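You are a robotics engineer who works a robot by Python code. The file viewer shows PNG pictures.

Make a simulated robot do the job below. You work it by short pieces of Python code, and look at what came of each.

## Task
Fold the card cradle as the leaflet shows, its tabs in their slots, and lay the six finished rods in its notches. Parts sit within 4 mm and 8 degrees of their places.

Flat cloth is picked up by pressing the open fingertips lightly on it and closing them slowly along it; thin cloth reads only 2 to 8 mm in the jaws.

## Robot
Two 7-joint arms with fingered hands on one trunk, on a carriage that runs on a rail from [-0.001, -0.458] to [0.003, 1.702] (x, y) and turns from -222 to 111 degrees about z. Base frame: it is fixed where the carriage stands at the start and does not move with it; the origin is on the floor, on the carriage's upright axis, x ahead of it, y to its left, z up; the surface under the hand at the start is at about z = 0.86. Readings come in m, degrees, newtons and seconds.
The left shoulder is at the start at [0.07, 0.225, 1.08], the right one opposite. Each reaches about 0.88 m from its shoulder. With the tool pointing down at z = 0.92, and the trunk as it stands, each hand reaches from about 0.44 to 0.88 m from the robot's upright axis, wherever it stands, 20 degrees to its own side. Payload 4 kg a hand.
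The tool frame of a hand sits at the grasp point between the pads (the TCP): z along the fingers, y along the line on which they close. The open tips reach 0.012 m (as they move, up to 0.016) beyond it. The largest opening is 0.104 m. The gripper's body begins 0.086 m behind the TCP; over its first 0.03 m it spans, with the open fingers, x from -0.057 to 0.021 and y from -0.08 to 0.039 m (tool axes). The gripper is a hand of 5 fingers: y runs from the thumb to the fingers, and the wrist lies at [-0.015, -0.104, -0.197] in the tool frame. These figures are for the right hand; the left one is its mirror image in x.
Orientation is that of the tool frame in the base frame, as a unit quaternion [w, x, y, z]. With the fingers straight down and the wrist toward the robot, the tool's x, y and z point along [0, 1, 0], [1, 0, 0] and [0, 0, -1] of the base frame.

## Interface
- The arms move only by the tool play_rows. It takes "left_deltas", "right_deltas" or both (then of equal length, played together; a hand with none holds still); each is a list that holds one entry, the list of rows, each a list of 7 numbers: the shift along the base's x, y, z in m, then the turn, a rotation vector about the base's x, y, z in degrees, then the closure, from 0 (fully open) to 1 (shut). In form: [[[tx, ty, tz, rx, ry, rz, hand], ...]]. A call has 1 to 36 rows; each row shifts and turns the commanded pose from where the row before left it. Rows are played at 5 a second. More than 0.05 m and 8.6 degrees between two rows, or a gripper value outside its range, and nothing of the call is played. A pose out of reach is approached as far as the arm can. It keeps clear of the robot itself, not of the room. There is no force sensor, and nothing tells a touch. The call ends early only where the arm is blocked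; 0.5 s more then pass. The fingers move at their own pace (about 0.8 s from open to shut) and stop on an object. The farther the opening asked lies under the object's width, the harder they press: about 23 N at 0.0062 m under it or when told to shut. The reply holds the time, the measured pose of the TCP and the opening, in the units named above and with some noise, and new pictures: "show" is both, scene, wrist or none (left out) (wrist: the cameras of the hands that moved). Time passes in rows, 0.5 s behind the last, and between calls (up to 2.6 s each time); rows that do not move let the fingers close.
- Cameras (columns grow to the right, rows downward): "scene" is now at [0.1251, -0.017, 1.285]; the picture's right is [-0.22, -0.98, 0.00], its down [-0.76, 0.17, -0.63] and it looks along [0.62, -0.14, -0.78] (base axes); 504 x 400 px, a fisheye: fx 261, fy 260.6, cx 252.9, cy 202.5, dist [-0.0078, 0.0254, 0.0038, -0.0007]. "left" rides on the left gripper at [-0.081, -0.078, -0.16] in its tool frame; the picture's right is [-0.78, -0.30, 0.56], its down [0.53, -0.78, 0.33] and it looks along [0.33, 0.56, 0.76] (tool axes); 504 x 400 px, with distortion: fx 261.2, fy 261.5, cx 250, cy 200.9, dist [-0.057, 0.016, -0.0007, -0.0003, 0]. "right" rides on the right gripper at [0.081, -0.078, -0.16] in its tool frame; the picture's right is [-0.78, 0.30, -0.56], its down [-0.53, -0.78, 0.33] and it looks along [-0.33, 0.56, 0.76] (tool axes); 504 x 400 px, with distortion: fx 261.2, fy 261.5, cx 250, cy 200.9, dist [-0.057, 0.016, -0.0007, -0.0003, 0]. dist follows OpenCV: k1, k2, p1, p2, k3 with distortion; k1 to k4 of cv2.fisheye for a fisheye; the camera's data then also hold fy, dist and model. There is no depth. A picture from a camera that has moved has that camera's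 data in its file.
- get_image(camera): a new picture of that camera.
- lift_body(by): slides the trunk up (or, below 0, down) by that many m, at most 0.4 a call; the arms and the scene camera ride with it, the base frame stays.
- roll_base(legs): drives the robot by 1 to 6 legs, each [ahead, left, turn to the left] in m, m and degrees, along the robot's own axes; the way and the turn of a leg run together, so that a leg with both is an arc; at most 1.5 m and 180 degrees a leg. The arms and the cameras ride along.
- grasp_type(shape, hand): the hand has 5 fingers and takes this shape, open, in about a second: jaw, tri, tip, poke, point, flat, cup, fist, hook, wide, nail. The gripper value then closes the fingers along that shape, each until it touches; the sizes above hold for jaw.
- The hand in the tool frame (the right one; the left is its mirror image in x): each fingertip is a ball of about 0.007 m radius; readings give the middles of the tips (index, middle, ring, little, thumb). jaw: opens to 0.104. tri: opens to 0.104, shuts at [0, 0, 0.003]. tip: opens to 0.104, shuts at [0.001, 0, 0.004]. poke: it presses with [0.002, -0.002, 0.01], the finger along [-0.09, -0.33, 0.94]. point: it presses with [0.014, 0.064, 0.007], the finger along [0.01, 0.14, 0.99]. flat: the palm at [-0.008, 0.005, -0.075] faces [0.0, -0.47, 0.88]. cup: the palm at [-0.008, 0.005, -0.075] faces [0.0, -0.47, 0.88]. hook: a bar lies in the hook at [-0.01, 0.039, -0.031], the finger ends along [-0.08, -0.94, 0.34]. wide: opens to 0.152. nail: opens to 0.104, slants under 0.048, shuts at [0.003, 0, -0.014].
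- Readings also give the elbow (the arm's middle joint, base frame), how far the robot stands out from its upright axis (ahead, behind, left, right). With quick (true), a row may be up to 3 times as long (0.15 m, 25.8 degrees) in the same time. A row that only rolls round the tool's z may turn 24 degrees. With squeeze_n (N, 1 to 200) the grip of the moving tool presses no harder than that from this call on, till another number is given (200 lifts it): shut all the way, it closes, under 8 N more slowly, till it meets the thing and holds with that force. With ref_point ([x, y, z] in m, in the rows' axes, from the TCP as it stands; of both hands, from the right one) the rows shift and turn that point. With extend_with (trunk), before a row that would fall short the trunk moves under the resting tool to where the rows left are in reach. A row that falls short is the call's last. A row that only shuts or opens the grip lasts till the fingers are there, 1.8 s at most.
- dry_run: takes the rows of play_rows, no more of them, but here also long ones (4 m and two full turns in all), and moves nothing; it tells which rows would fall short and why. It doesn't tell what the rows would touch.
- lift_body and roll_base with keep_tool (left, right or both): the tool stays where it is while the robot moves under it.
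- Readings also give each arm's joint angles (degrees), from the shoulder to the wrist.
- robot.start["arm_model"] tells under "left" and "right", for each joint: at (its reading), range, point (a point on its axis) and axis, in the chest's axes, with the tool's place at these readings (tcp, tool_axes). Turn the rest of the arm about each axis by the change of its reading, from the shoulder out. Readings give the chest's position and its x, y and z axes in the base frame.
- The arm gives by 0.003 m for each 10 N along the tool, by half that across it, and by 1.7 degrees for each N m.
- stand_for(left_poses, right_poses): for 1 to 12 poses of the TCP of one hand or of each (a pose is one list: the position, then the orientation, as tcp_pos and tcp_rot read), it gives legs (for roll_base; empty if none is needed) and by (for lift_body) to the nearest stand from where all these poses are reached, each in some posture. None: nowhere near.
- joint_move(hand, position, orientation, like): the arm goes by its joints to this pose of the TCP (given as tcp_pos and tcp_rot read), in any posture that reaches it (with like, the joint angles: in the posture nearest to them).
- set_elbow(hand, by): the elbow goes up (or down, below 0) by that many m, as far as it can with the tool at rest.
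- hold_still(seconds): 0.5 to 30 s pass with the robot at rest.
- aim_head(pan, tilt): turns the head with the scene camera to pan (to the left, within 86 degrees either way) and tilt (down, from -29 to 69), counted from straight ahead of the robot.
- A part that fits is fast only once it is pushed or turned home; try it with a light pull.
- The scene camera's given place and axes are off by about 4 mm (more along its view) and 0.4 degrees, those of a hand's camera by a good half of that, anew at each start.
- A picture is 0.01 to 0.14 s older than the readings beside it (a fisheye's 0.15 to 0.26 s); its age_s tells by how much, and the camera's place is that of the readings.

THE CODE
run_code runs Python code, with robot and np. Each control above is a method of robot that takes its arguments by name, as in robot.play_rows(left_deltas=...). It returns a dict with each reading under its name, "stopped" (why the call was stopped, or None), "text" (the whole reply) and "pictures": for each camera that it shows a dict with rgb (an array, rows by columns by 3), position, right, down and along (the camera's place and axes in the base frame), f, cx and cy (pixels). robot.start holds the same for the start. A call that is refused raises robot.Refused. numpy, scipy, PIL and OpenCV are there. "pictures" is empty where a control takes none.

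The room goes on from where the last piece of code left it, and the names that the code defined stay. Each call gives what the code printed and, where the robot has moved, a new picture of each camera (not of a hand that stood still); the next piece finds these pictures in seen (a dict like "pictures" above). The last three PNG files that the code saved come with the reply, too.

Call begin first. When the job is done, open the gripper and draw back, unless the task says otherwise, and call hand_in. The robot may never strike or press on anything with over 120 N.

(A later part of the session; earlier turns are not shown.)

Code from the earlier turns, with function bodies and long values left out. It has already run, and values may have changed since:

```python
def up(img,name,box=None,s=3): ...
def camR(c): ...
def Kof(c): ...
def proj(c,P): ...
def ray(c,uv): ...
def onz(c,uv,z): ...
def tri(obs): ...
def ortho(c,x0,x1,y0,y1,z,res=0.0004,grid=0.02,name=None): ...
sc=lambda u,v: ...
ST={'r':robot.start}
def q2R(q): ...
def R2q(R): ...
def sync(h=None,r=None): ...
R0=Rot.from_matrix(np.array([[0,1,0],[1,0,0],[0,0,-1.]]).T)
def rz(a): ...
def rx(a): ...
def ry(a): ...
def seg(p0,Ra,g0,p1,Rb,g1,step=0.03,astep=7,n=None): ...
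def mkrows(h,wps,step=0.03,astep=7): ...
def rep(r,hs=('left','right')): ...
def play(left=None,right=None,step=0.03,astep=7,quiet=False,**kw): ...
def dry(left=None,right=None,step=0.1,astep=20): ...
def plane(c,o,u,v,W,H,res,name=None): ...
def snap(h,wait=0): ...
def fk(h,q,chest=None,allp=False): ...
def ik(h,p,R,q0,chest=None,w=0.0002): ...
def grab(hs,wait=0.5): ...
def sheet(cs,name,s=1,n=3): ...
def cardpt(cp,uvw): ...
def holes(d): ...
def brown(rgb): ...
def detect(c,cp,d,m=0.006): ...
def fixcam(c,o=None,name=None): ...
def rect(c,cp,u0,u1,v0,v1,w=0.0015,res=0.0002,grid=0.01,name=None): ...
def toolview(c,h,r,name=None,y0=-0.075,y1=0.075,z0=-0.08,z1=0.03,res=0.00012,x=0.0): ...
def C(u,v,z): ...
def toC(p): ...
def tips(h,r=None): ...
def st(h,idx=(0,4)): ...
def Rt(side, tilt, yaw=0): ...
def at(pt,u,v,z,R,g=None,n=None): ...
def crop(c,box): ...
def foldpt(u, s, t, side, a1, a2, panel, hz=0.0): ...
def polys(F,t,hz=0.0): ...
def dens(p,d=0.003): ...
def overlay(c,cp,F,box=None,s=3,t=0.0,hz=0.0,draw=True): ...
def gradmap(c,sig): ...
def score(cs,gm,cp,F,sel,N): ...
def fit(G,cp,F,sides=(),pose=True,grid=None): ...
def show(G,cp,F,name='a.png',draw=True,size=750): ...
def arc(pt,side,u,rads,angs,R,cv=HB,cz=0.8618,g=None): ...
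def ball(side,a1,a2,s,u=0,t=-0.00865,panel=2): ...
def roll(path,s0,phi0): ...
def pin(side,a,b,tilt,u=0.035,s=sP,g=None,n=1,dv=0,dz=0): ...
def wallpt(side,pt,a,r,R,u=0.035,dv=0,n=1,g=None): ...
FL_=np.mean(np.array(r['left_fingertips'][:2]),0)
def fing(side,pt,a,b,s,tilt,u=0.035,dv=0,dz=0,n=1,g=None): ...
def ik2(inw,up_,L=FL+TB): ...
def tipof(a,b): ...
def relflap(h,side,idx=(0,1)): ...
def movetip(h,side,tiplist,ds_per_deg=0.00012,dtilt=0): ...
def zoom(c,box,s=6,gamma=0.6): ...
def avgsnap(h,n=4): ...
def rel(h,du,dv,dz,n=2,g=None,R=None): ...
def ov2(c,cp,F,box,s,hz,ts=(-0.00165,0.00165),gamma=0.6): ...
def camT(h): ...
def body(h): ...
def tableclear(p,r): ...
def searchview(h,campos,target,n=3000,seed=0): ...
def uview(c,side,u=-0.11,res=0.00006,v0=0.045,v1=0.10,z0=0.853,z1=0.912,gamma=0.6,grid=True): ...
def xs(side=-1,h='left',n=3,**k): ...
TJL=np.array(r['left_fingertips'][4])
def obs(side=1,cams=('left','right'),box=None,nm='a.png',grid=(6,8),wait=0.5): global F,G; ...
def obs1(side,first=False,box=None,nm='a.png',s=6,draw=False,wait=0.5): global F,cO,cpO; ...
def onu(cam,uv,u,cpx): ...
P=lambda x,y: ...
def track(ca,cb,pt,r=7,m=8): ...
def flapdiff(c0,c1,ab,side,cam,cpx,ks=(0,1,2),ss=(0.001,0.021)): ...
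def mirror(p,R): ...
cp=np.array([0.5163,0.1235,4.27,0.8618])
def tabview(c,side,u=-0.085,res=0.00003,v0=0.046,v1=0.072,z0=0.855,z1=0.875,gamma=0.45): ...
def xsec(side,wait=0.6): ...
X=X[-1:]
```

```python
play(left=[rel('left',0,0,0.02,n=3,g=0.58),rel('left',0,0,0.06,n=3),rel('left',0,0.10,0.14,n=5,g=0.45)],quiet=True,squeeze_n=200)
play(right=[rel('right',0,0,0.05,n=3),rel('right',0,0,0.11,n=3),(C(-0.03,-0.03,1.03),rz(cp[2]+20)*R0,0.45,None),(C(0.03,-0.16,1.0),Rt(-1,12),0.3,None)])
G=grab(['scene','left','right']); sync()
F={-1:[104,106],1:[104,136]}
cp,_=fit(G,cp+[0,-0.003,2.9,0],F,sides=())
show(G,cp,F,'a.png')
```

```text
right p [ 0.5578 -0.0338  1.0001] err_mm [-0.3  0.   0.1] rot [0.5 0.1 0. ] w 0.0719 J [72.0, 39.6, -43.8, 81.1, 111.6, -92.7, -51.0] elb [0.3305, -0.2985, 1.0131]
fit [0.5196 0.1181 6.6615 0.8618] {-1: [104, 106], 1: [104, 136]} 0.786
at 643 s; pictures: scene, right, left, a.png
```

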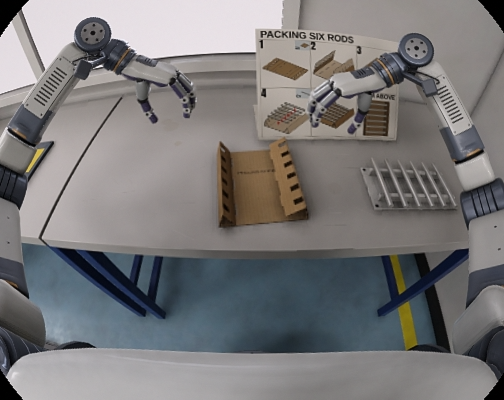

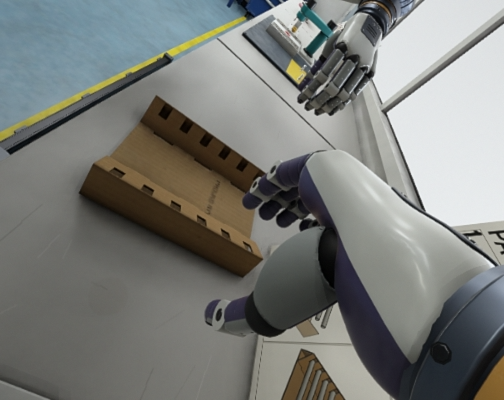

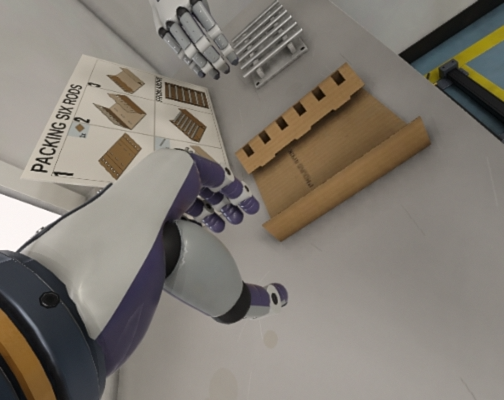

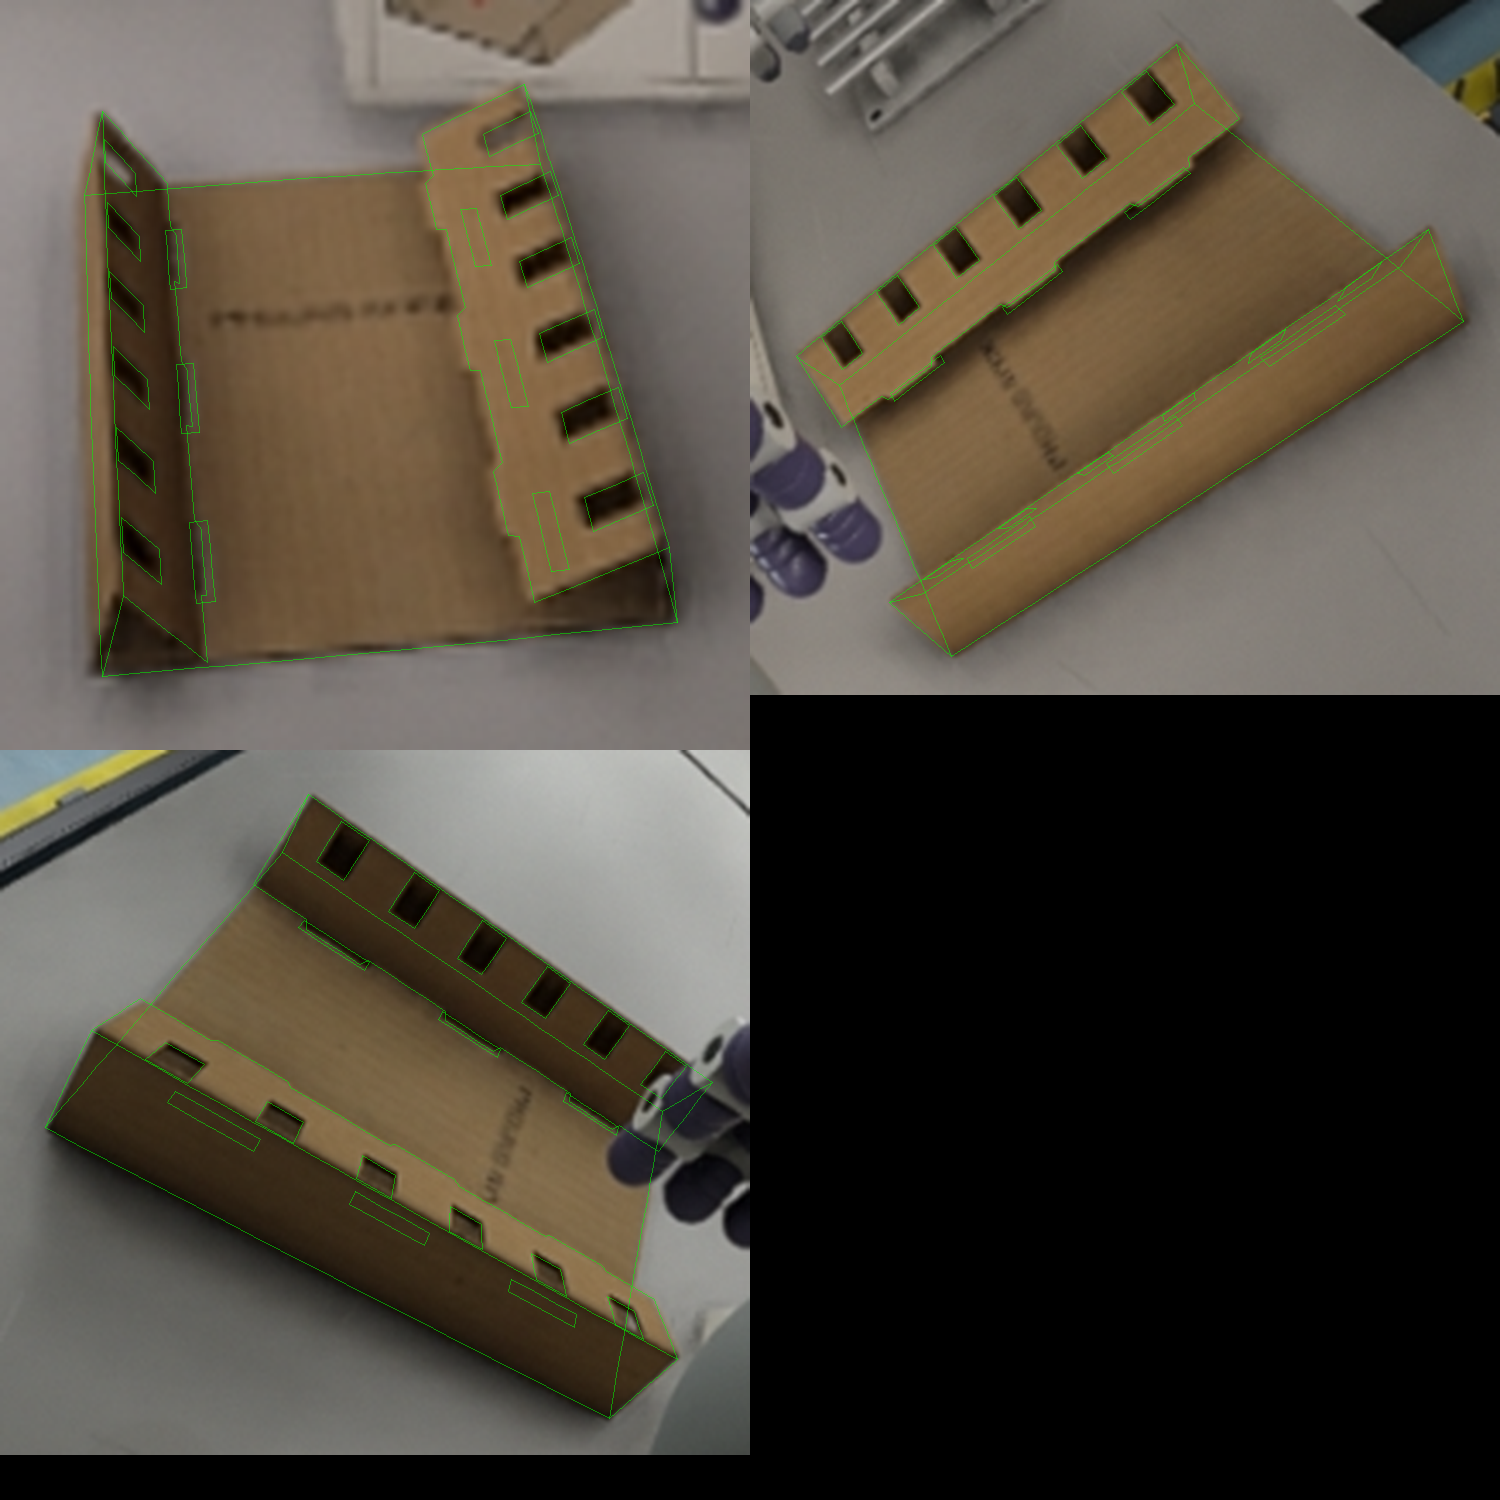

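```python
Lh=rz(cp[2]-20)*R0
w=[(C(-0.057,0.018,1.02),Lh,0.45,None),(C(-0.057,0.018,0.92),Lh,0.45,None),(C(-0.057,0.018,0.885),Lh,0.45,3)]
print(dry(left=w)['text'][:300])
play(left=w); sync('left')
play(left=[(C(-0.057,0.018,0.877),Lh,0.45,2),(C(-0.057,0.018,0.870),Lh,0.45,3)],quiet=True); st('left',(0,1,2,3,4))
R12=Rt(-1,12)
w=[wallpt(-1,TJL,90,0.037,R12,dv=-0.012,n=4,g=0.3)]
w=[(w[0][0]+[0,0,0.06],R12,0.3,None)]+w
print(dry(right=w)['text'][:300])
play(right=w,quiet=True); st('right',(0,1,2,3,4))
G=grab(['scene','left','right'])
cp,_=fit(G,cp,F,sides=())
show(G,cp,F,'a.png')
```

```text
every row is in reach
left fingertips at the last pose, as now bent (base frame): [[0.493, 0.115, 0.882], [0.498, 0.132, 0.882], [0.502, 0.148, 0.886], [0.507, 0.161, 0.898], [0.425, 0.138, 0.883]]
left p [0.4606 0.1286 0.8857] err_mm [-0.3 -0.8  0.7] rot [ 0.3 -0.4 -0.1] w 0.057 J [87.4, 25.6, -87.9, 123.5, 51.5, -88.6, 84.0] elb [0.3877, 0.4859, 1.0692]
l cmd [-57.  18. 870.] err [0.1 0.2 5.4] tips [(-25.8, 0.6, 871.9), (-19.7, 16.8, 871.7), (-14.0, 32.1, 875.4), (-6.5, 45.1, 888.0), (-92.0, 31.3, 872.1)] tool [(-5.9, 35.2, 3.6), (11.4, 35.4, 3.7), (27.7, 35.6, 0.0), (42.5, 38.2, -12.6), (0.3, -37.5, 3.2)]
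every row is in reach
right fingertips at the last pose, as now bent (base frame): [[0.551, 0.097, 0.916], [0.568, 0.099, 0.916], [0.584, 0.101, 0.919], [0.599, 0.098, 0.931], [0.567, 0.013, 0.899]]
r cmd [ 35.3 -68.2 910.7] err [-2.1 -0.1 -0.1] tips [(26.8, -25.9, 915.9), (44.1, -26.0, 915.9), (60.3, -24.7, 918.8), (74.9, -29.7, 931.4), (33.5, -111.1, 899.5)] tool [(6.4, 42.6, 3.5), (-10.9, 42.5, 3.5), (-27.1, 44.4, 1.0), (-41.7, 42.1, -12.3), (-0.4, -44.1, 2.1)]
fit [0.5204 0.1204 6.7071 0.8618] {-1: [104, 106], 1: [104, 136]} 0.654
at 652 s; pictures: scene, right, left, a.png
```

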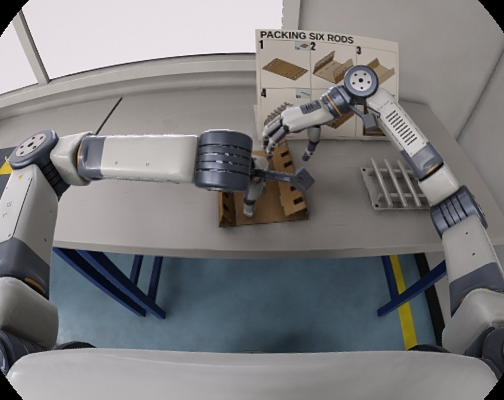

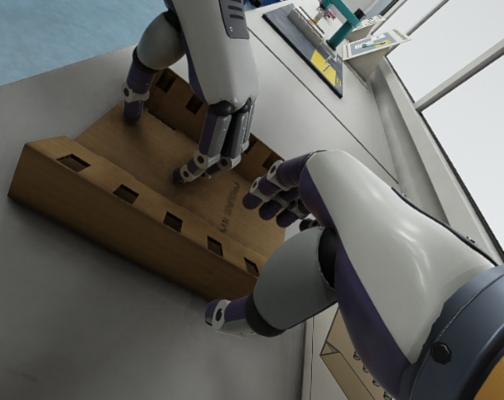

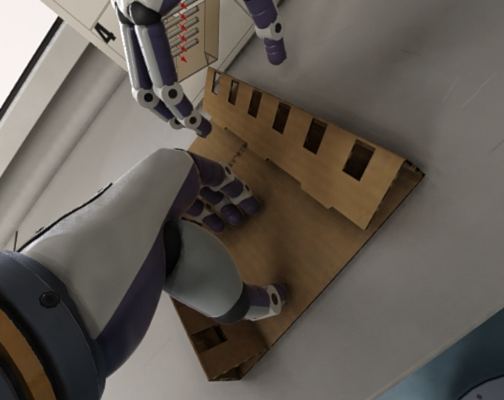

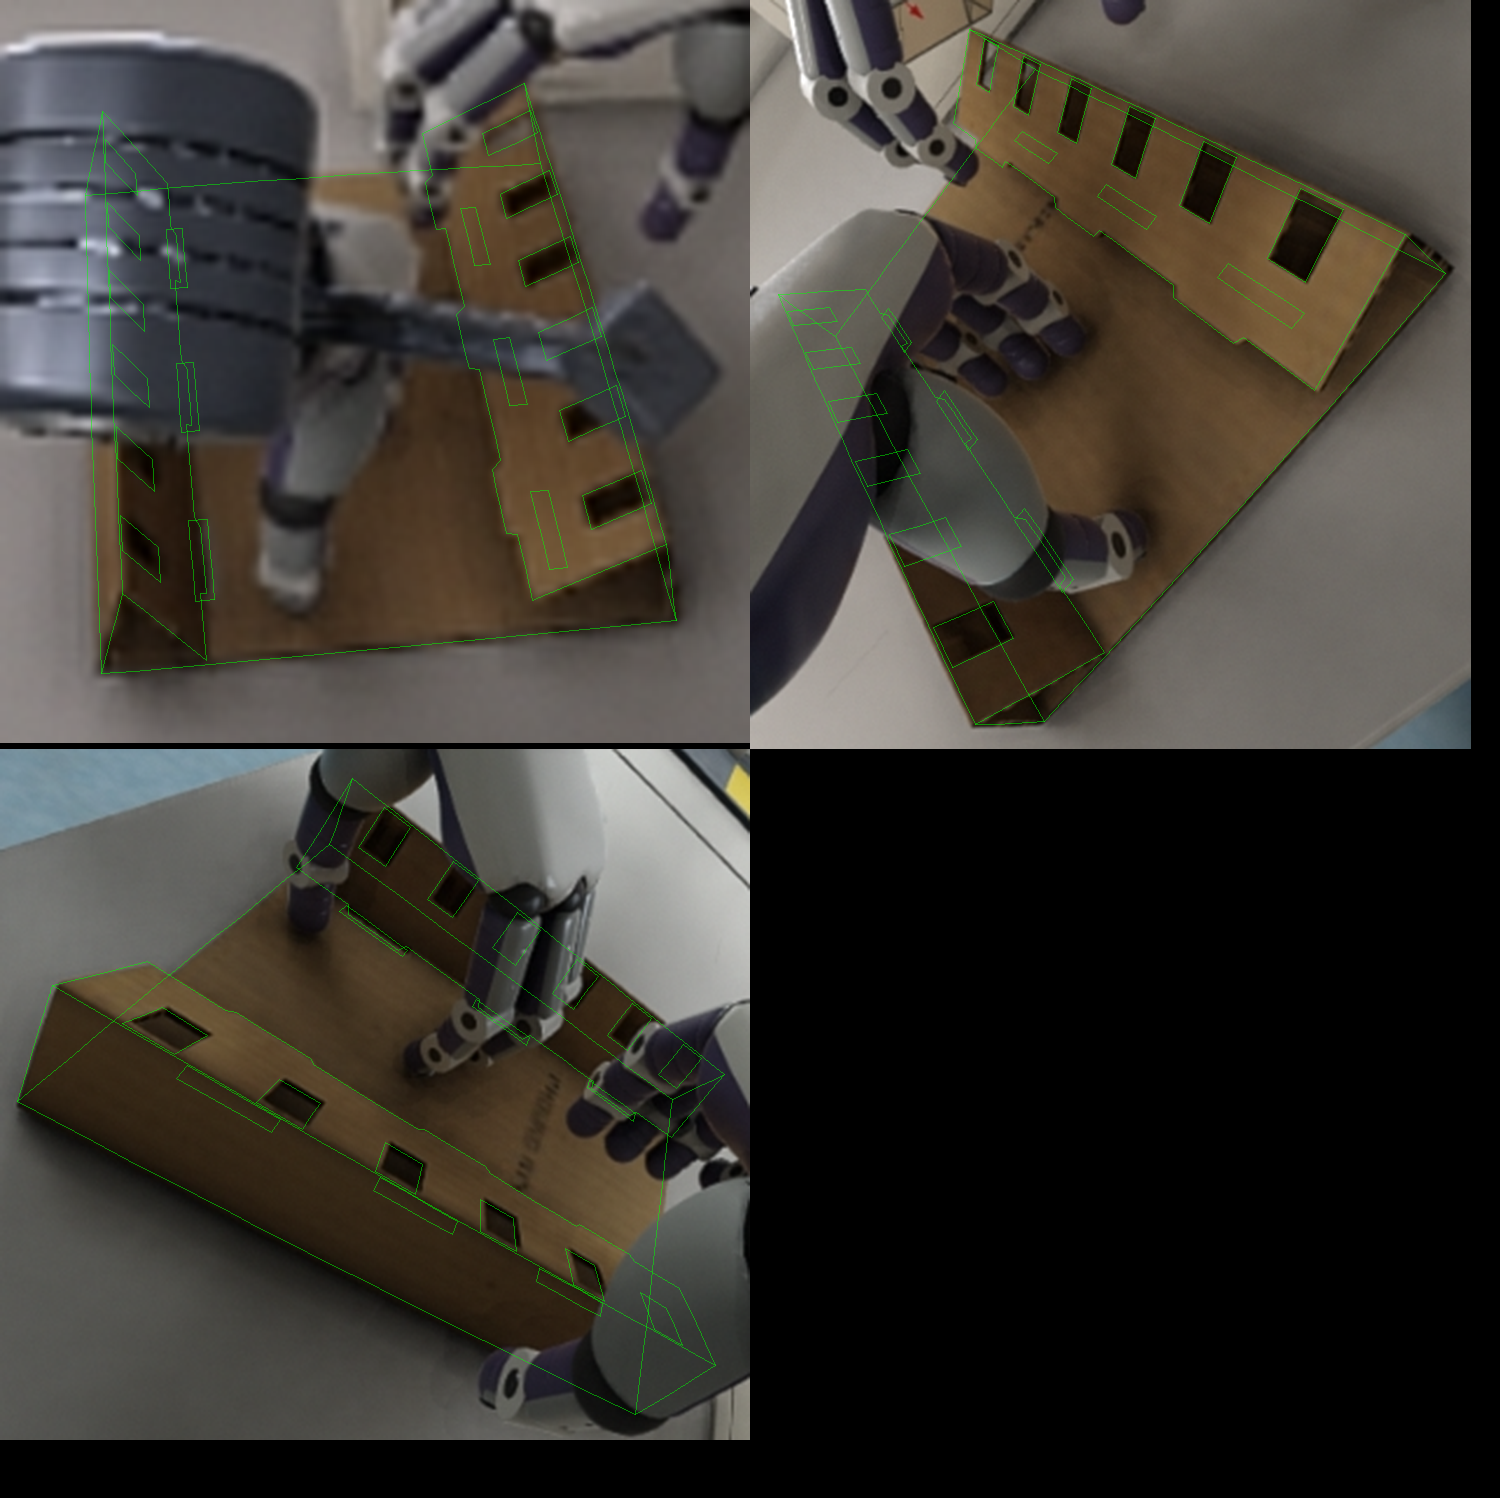

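```python
def ob(side,al,n=2):
    return [wallpt(side,TJL,a,0.037-0.003*(a-96)/52,Rt(side,12-6*(a-96)/52),dv=-0.002,n=n) for a in al]
print(np.array(ball(-1,120,0,0.036,0.035,-0.00865,1)))
```

```text
[ 0.035  -0.079   0.8973]
at 652 s; pictures: none, as the robot has not moved
```

```python
def ob(side,al,n=2,dv=-0.002):
    return [wallpt(side,TJL,a,0.037-0.003*(a-96)/52,Rt(side,12-6*(a-96)/52),dv=dv*side,n=n) for a in al]
play(right=ob(-1,[96],3)+ob(-1,[102,108,114,120,125,130,134,138]),quiet=True); st('right',(0,1,4))
G=grab(['left','right'])
F[-1]=[133,80]
_,F=fit(G,cp,F,sides=(-1,),pose=False,grid=(12,16))
show(G,cp,F,'a.png')
```

```text
r cmd [ 35.3 -24.8 899.7] err [-1.  -1.9  1.5] tips [(27.8, 16.0, 902.7), (45.1, 15.9, 902.8), (35.2, -72.0, 892.8)] tool [(6.4, 42.6, 3.5), (-10.9, 42.5, 3.5), (-0.8, -46.0, 3.0)]
fit [0.5204 0.1204 6.7071 0.8618] {-1: [131.3, 85.0], 1: [104, 136]} 0.578
at 656 s; pictures: scene, right, a.png
```

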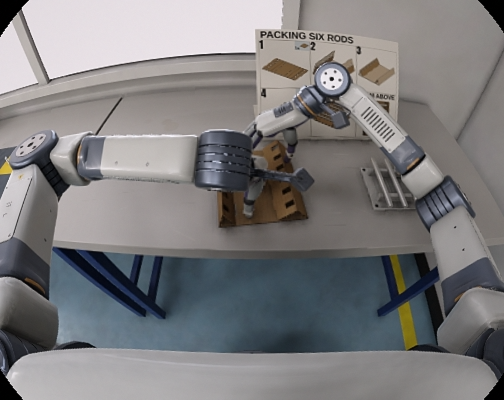

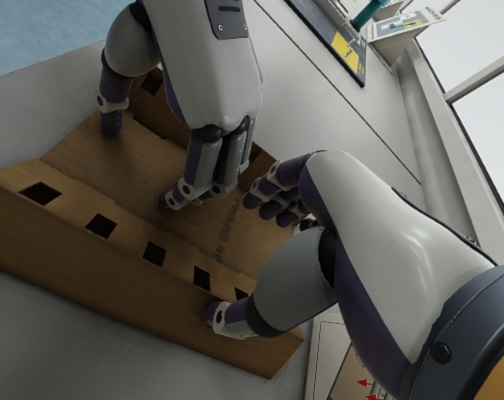

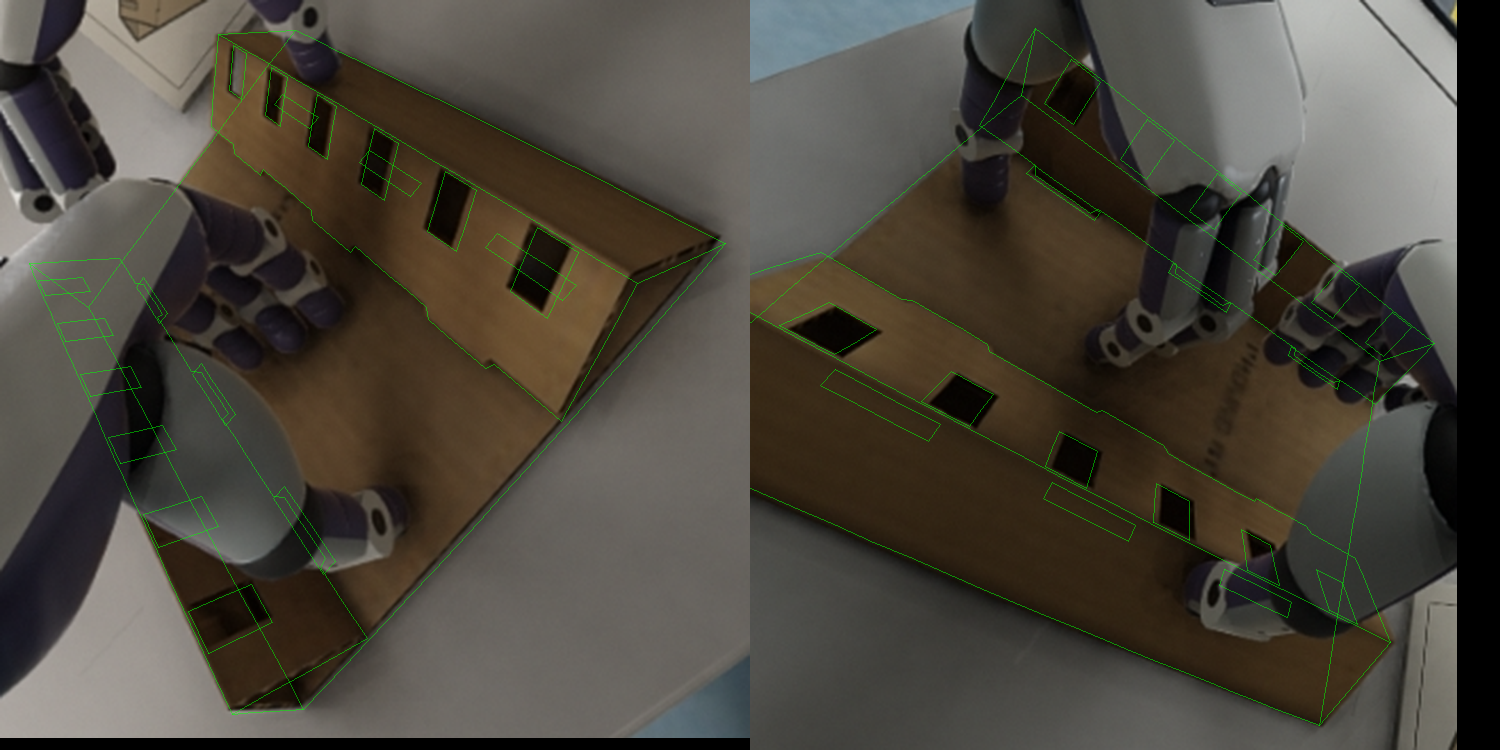

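```python
play(right=ob(-1,[142,146]),quiet=True); st('right',(0,1,4))
G=grab(['left','right'])
F[-1]=[138,74]
_,F=fit(G,cp,F,sides=(-1,),pose=False,grid=(6,12))
show(G,cp,F,'a.png')
```

```text
r cmd [ 35.3 -21.1 895.7] err [ 1.5 -1.6  2.6] tips [(30.2, 20.0, 899.0), (47.5, 19.9, 899.1), (36.5, -67.3, 891.1)] tool [(6.4, 42.6, 3.5), (-10.9, 42.5, 3.5), (0.4, -45.0, 2.7)]
fit [0.5204 0.1204 6.7071 0.8618] {-1: [139.2, 70.6], 1: [104, 136]} 0.525
at 658 s; pictures: scene, right, a.png
```

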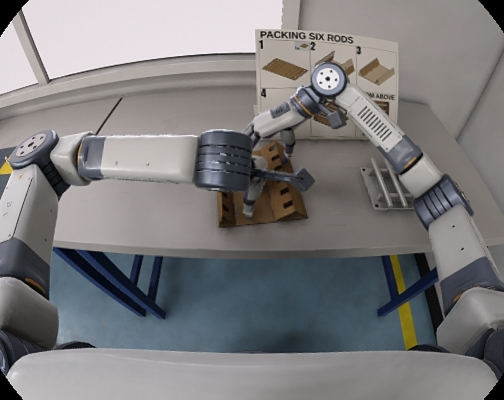

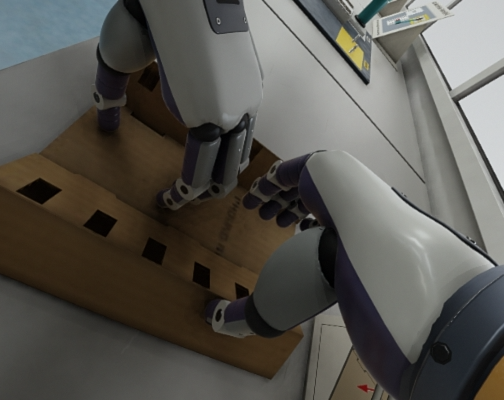

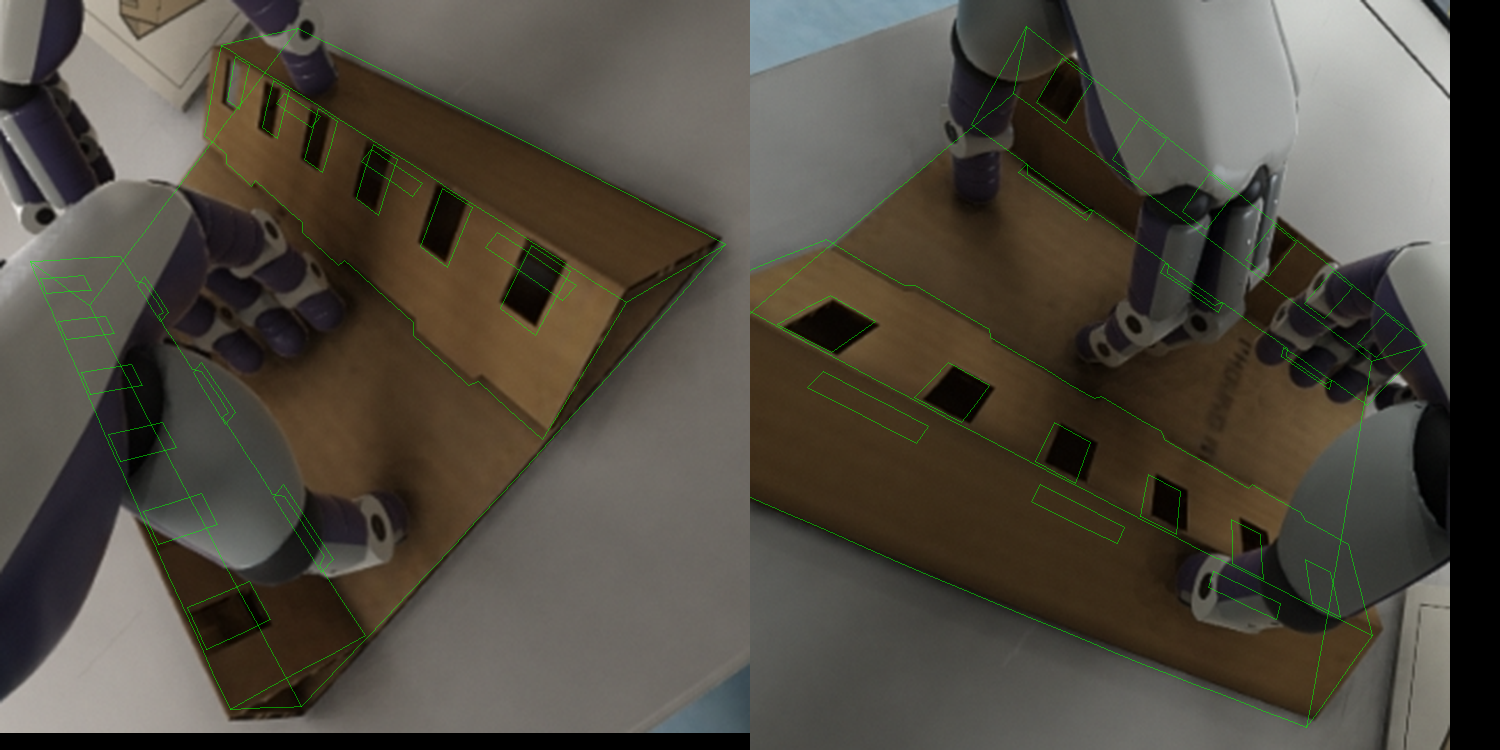

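```python
ST['r']=robot.hold_still(seconds=15)
play(right=ob(-1,[140,132,124,116,108],1)+ob(-1,[100,92],1,dv=0.004),quiet=True); st('right',(0,1,4))
G=grab(['scene','left','right'])
F[-1]=[110,80]
cp,_=fit(G,cp,F,sides=())
_,F=fit(G,cp,F,sides=(-1,),pose=False,grid=(12,20))
show(G,cp,F,'a.png')
```

```text
r cmd [ 35.3 -59.  911.5] err [-0.4  0.6 -0. ] tips [(28.6, -16.0, 917.1), (45.9, -16.1, 917.0), (34.7, -101.3, 898.6)] tool [(6.4, 42.6, 3.5), (-10.9, 42.5, 3.5), (0.1, -44.7, 3.5)]
fit [0.5197 0.1224 8.3042 0.8618] {-1: [110, 80], 1: [104, 136]} 0.625
fit [0.5197 0.1224 8.3042 0.8618] {-1: [112.7, 86.3], 1: [104, 136]} 0.651
at 676 s; pictures: scene, right, left, a.png
```

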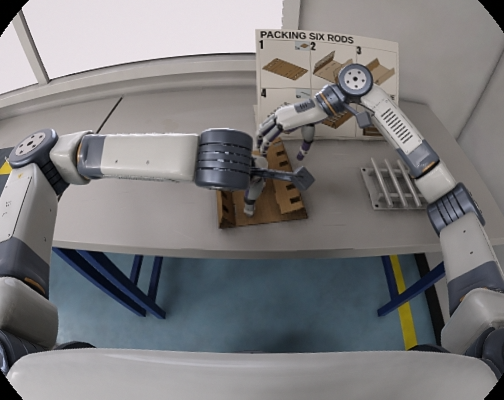

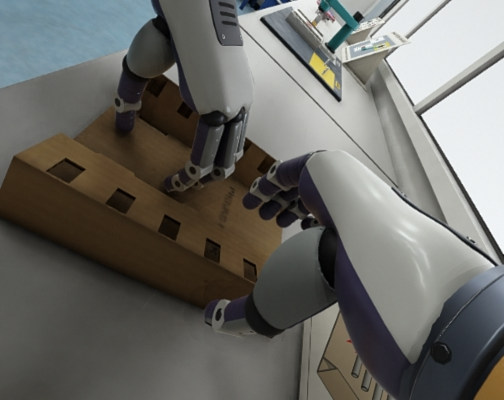

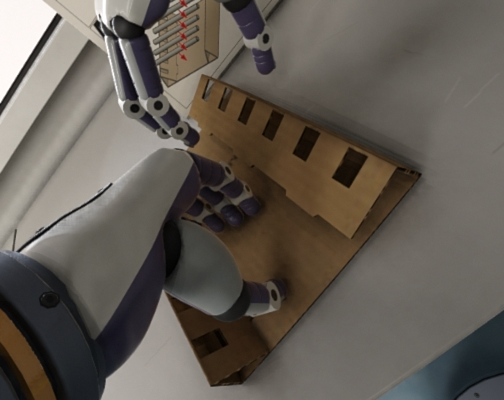

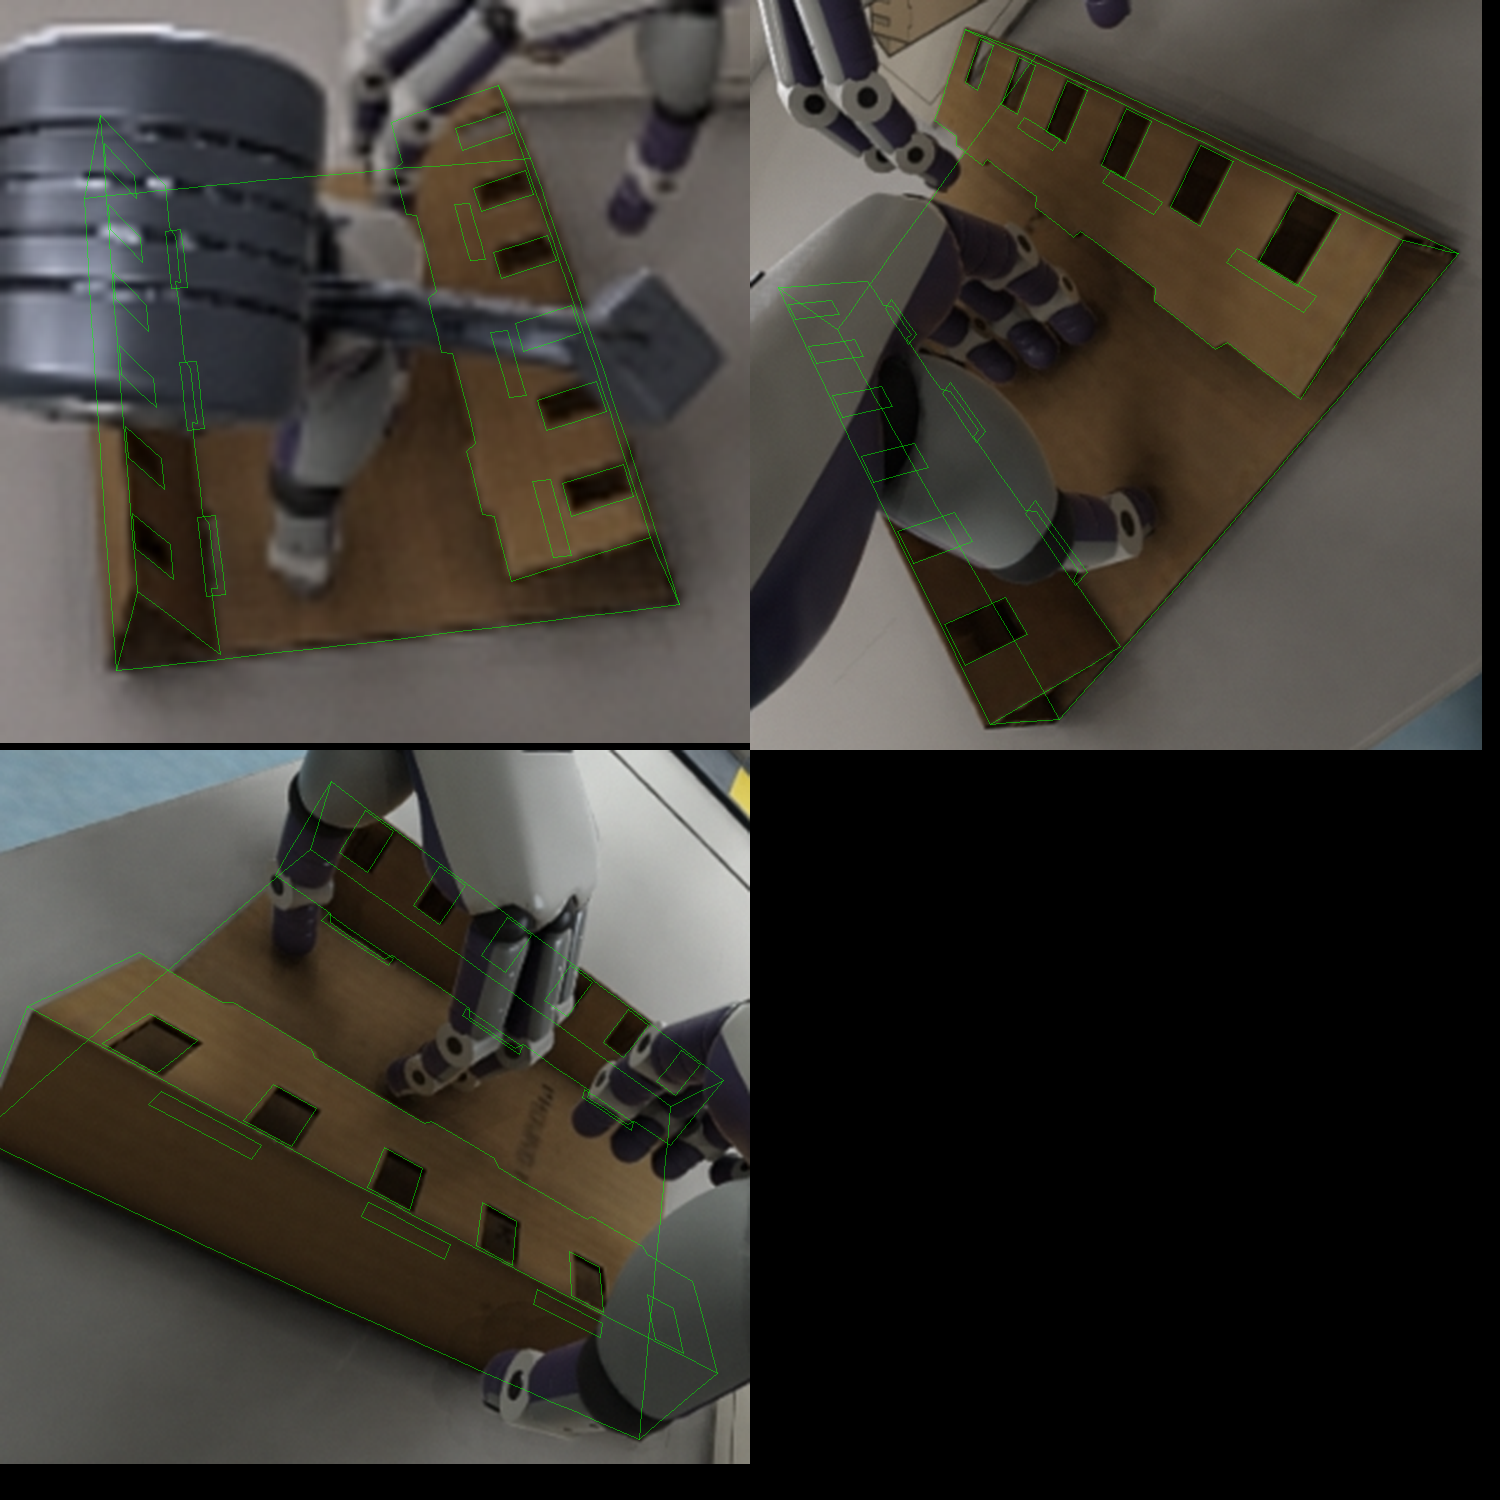

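```python
sync('right')
w=[fing(-1,FL_,112,86,0.033,20,dz=0.02,n=4,g=0.3),fing(-1,FL_,112,86,0.033,20,dz=0.006,n=3,g=0.5),fing(-1,FL_,112,86,0.033,20,n=2),
   fing(-1,FL_,113,94,0.034,16,n=2),fing(-1,FL_,114,102,0.035,12,n=2),fing(-1,FL_,113,108,0.035,8,n=2),fing(-1,FL_,112,114,0.035,5,n=2)]
play(right=w,quiet=True); st('right',(0,1,2,4))
F[-1]=[112,112]
c=obs(-1,grid=(9,12))
show(G,cp,F,'b.png')
```

```text
r cmd [ 35.  -75.4 882.7] err [ 1.3 -1.8  0.8] tips [(30.2, -42.1, 882.1), (47.3, -43.2, 882.0), (62.8, -43.5, 884.8), (35.7, -111.4, 877.0)] tool [(6.1, 34.8, 4.4), (-11.0, 33.7, 4.4), (-26.5, 33.6, 1.6), (0.7, -34.7, 3.5)]
fit [0.5197 0.1224 8.3042 0.8618] {-1: [112.2, 111.0], 1: [104, 136]} 0.607
t 680.0 tip (np.float64(50.5), np.float64(6.3)) finger [34.8 -7.1]
at 680 s; pictures: scene, right, a.png, b.png
```

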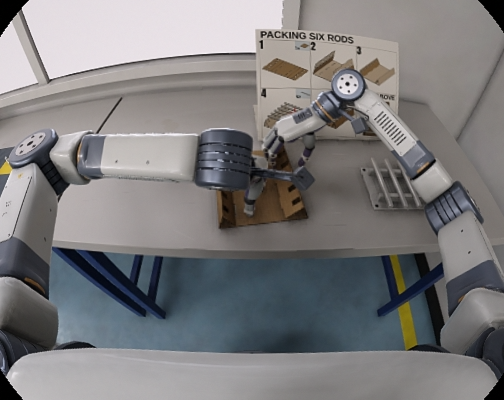

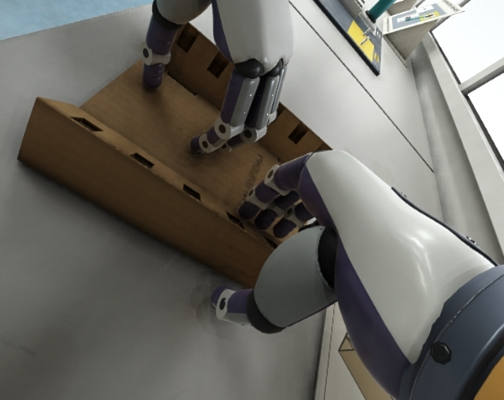

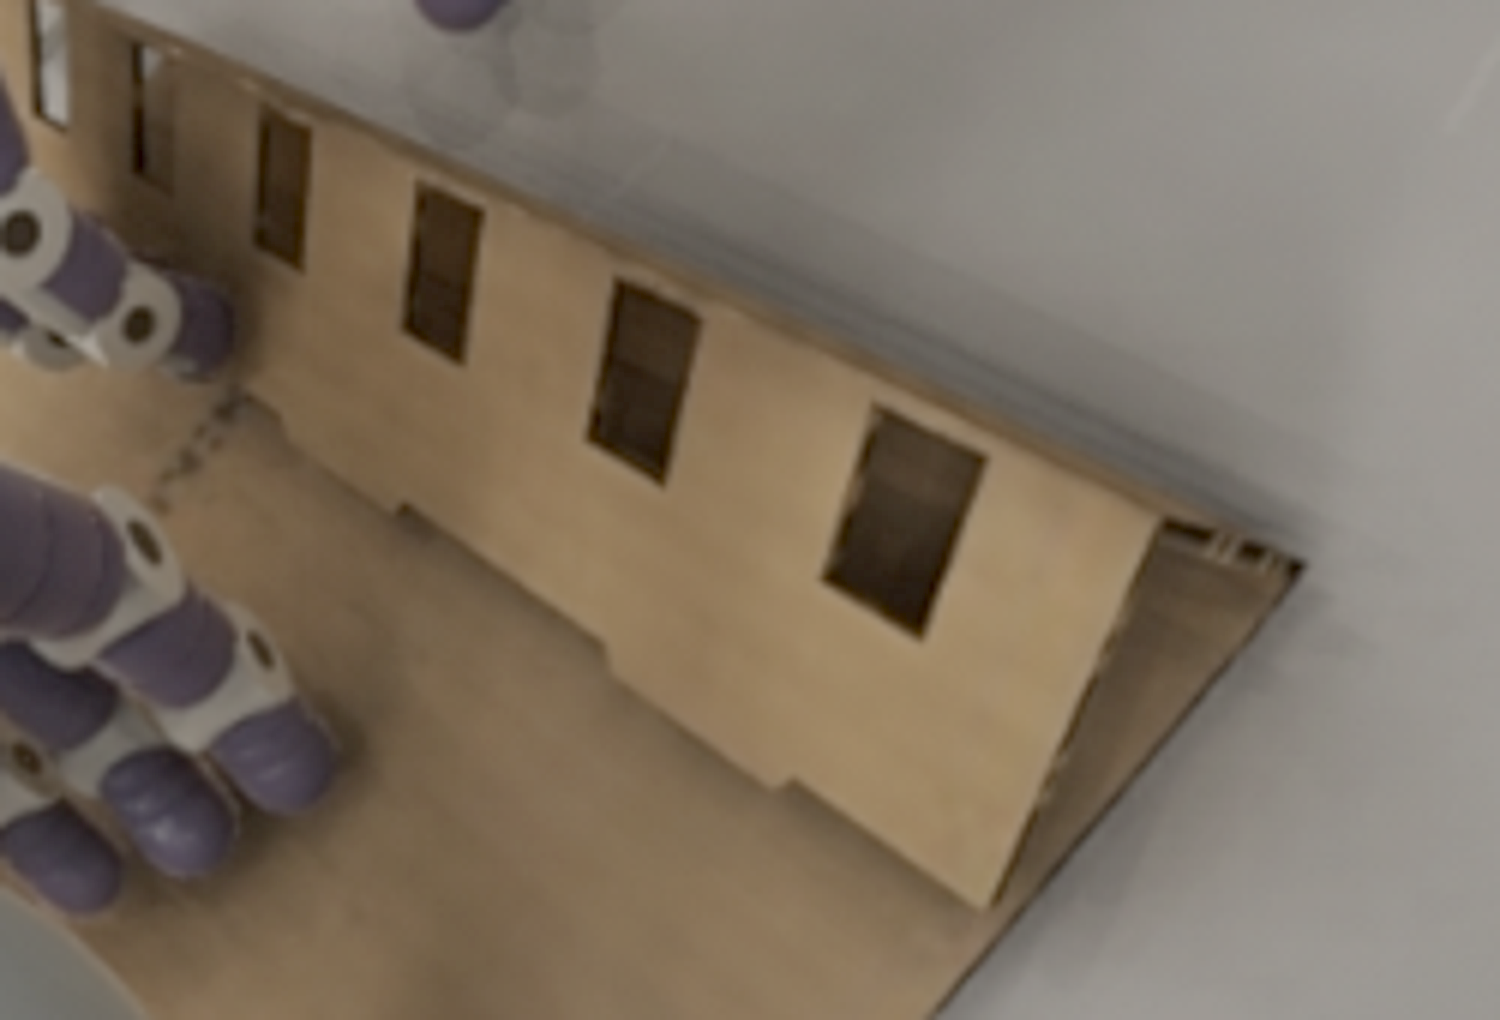

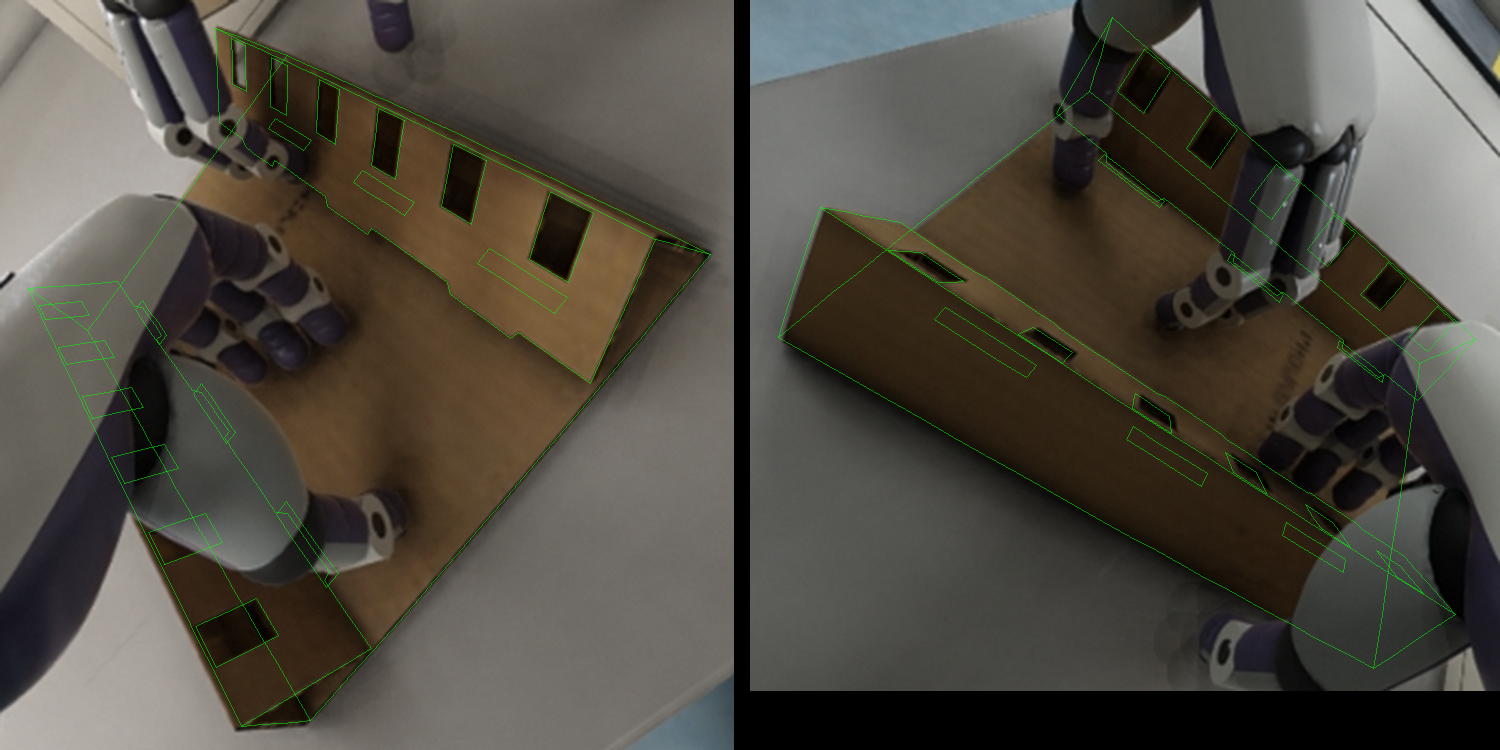

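```python
movetip('right',-1,[(0.046,0.003),(0.043,0.0022),(0.040,0.002)])
F[-1]=list(ik2(0.040,0.0022))
c=obs(-1)
```

```text
[111.2 118.4] [ 0.  -3.4 -2.3]
[109.2 122.9] [ 0.  -6.  -2.8]
[106.4 127.3] [ 0.  -8.6 -2.7]
fit [0.5197 0.1224 8.3042 0.8618] {-1: [107.0, 125.1], 1: [104, 136]} 0.603
t 682.5 tip (np.float64(41.5), np.float64(2.7)) finger [34.3 -8.3]
at 683 s; pictures: scene, right, a.png
```

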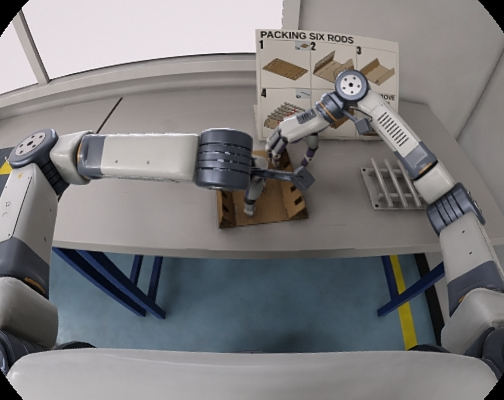

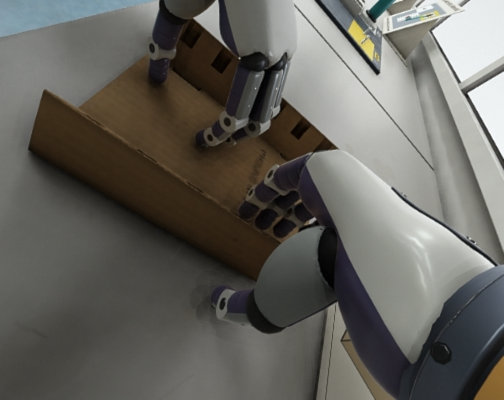

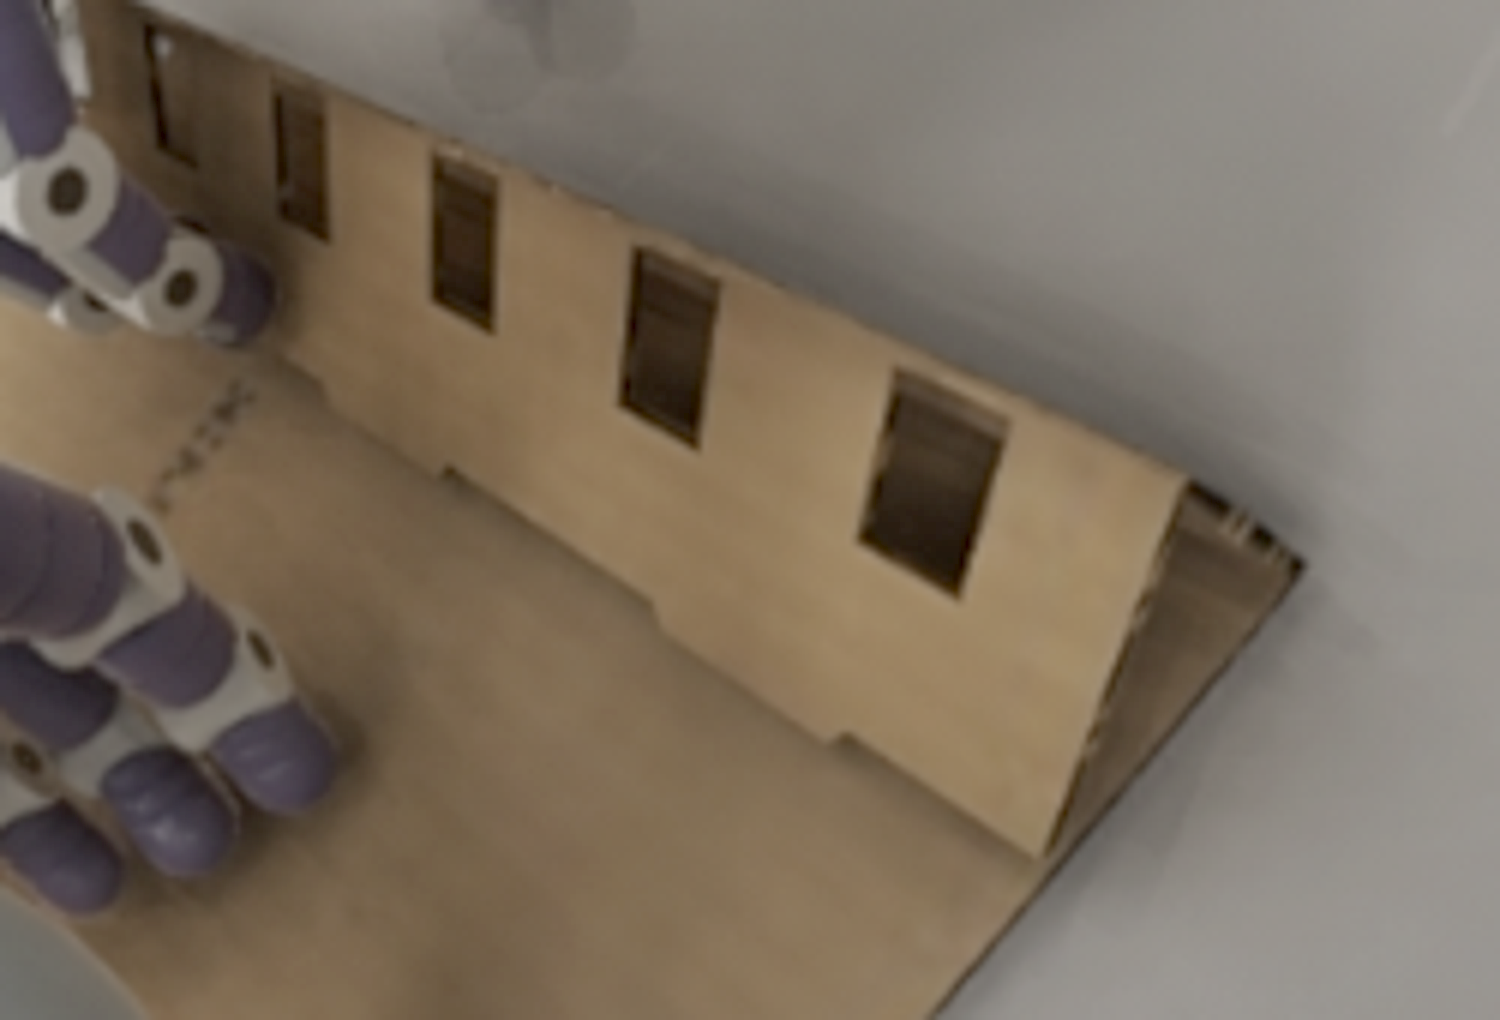

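```python
bxR=(279,130,439,240)
def look(h='left',wait=0.5):
    ST['r']=robot.hold_still(seconds=wait); return avgsnap(h,2)
seq=[c]
play(right=[rel('right',0,-0.003,-0.0005,n=3)],quiet=True); seq.append(look())
play(right=[rel('right',0,-0.002,-0.0005,n=2)],quiet=True); seq.append(look())
sheet([zoom(x,bxR,6) for x in seq],'a.png',n=2); st('right',(0,1))
```

```text
r cmd [ 35. -89. 879.] err [-1.2  0.5  1. ] tips [(27.3, -55.5, 879.2), (44.4, -55.3, 878.5)] tool [(6.4, 32.8, 3.7), (-10.7, 33.0, 4.4)]
at 685 s; pictures: scene, right, a.png
```

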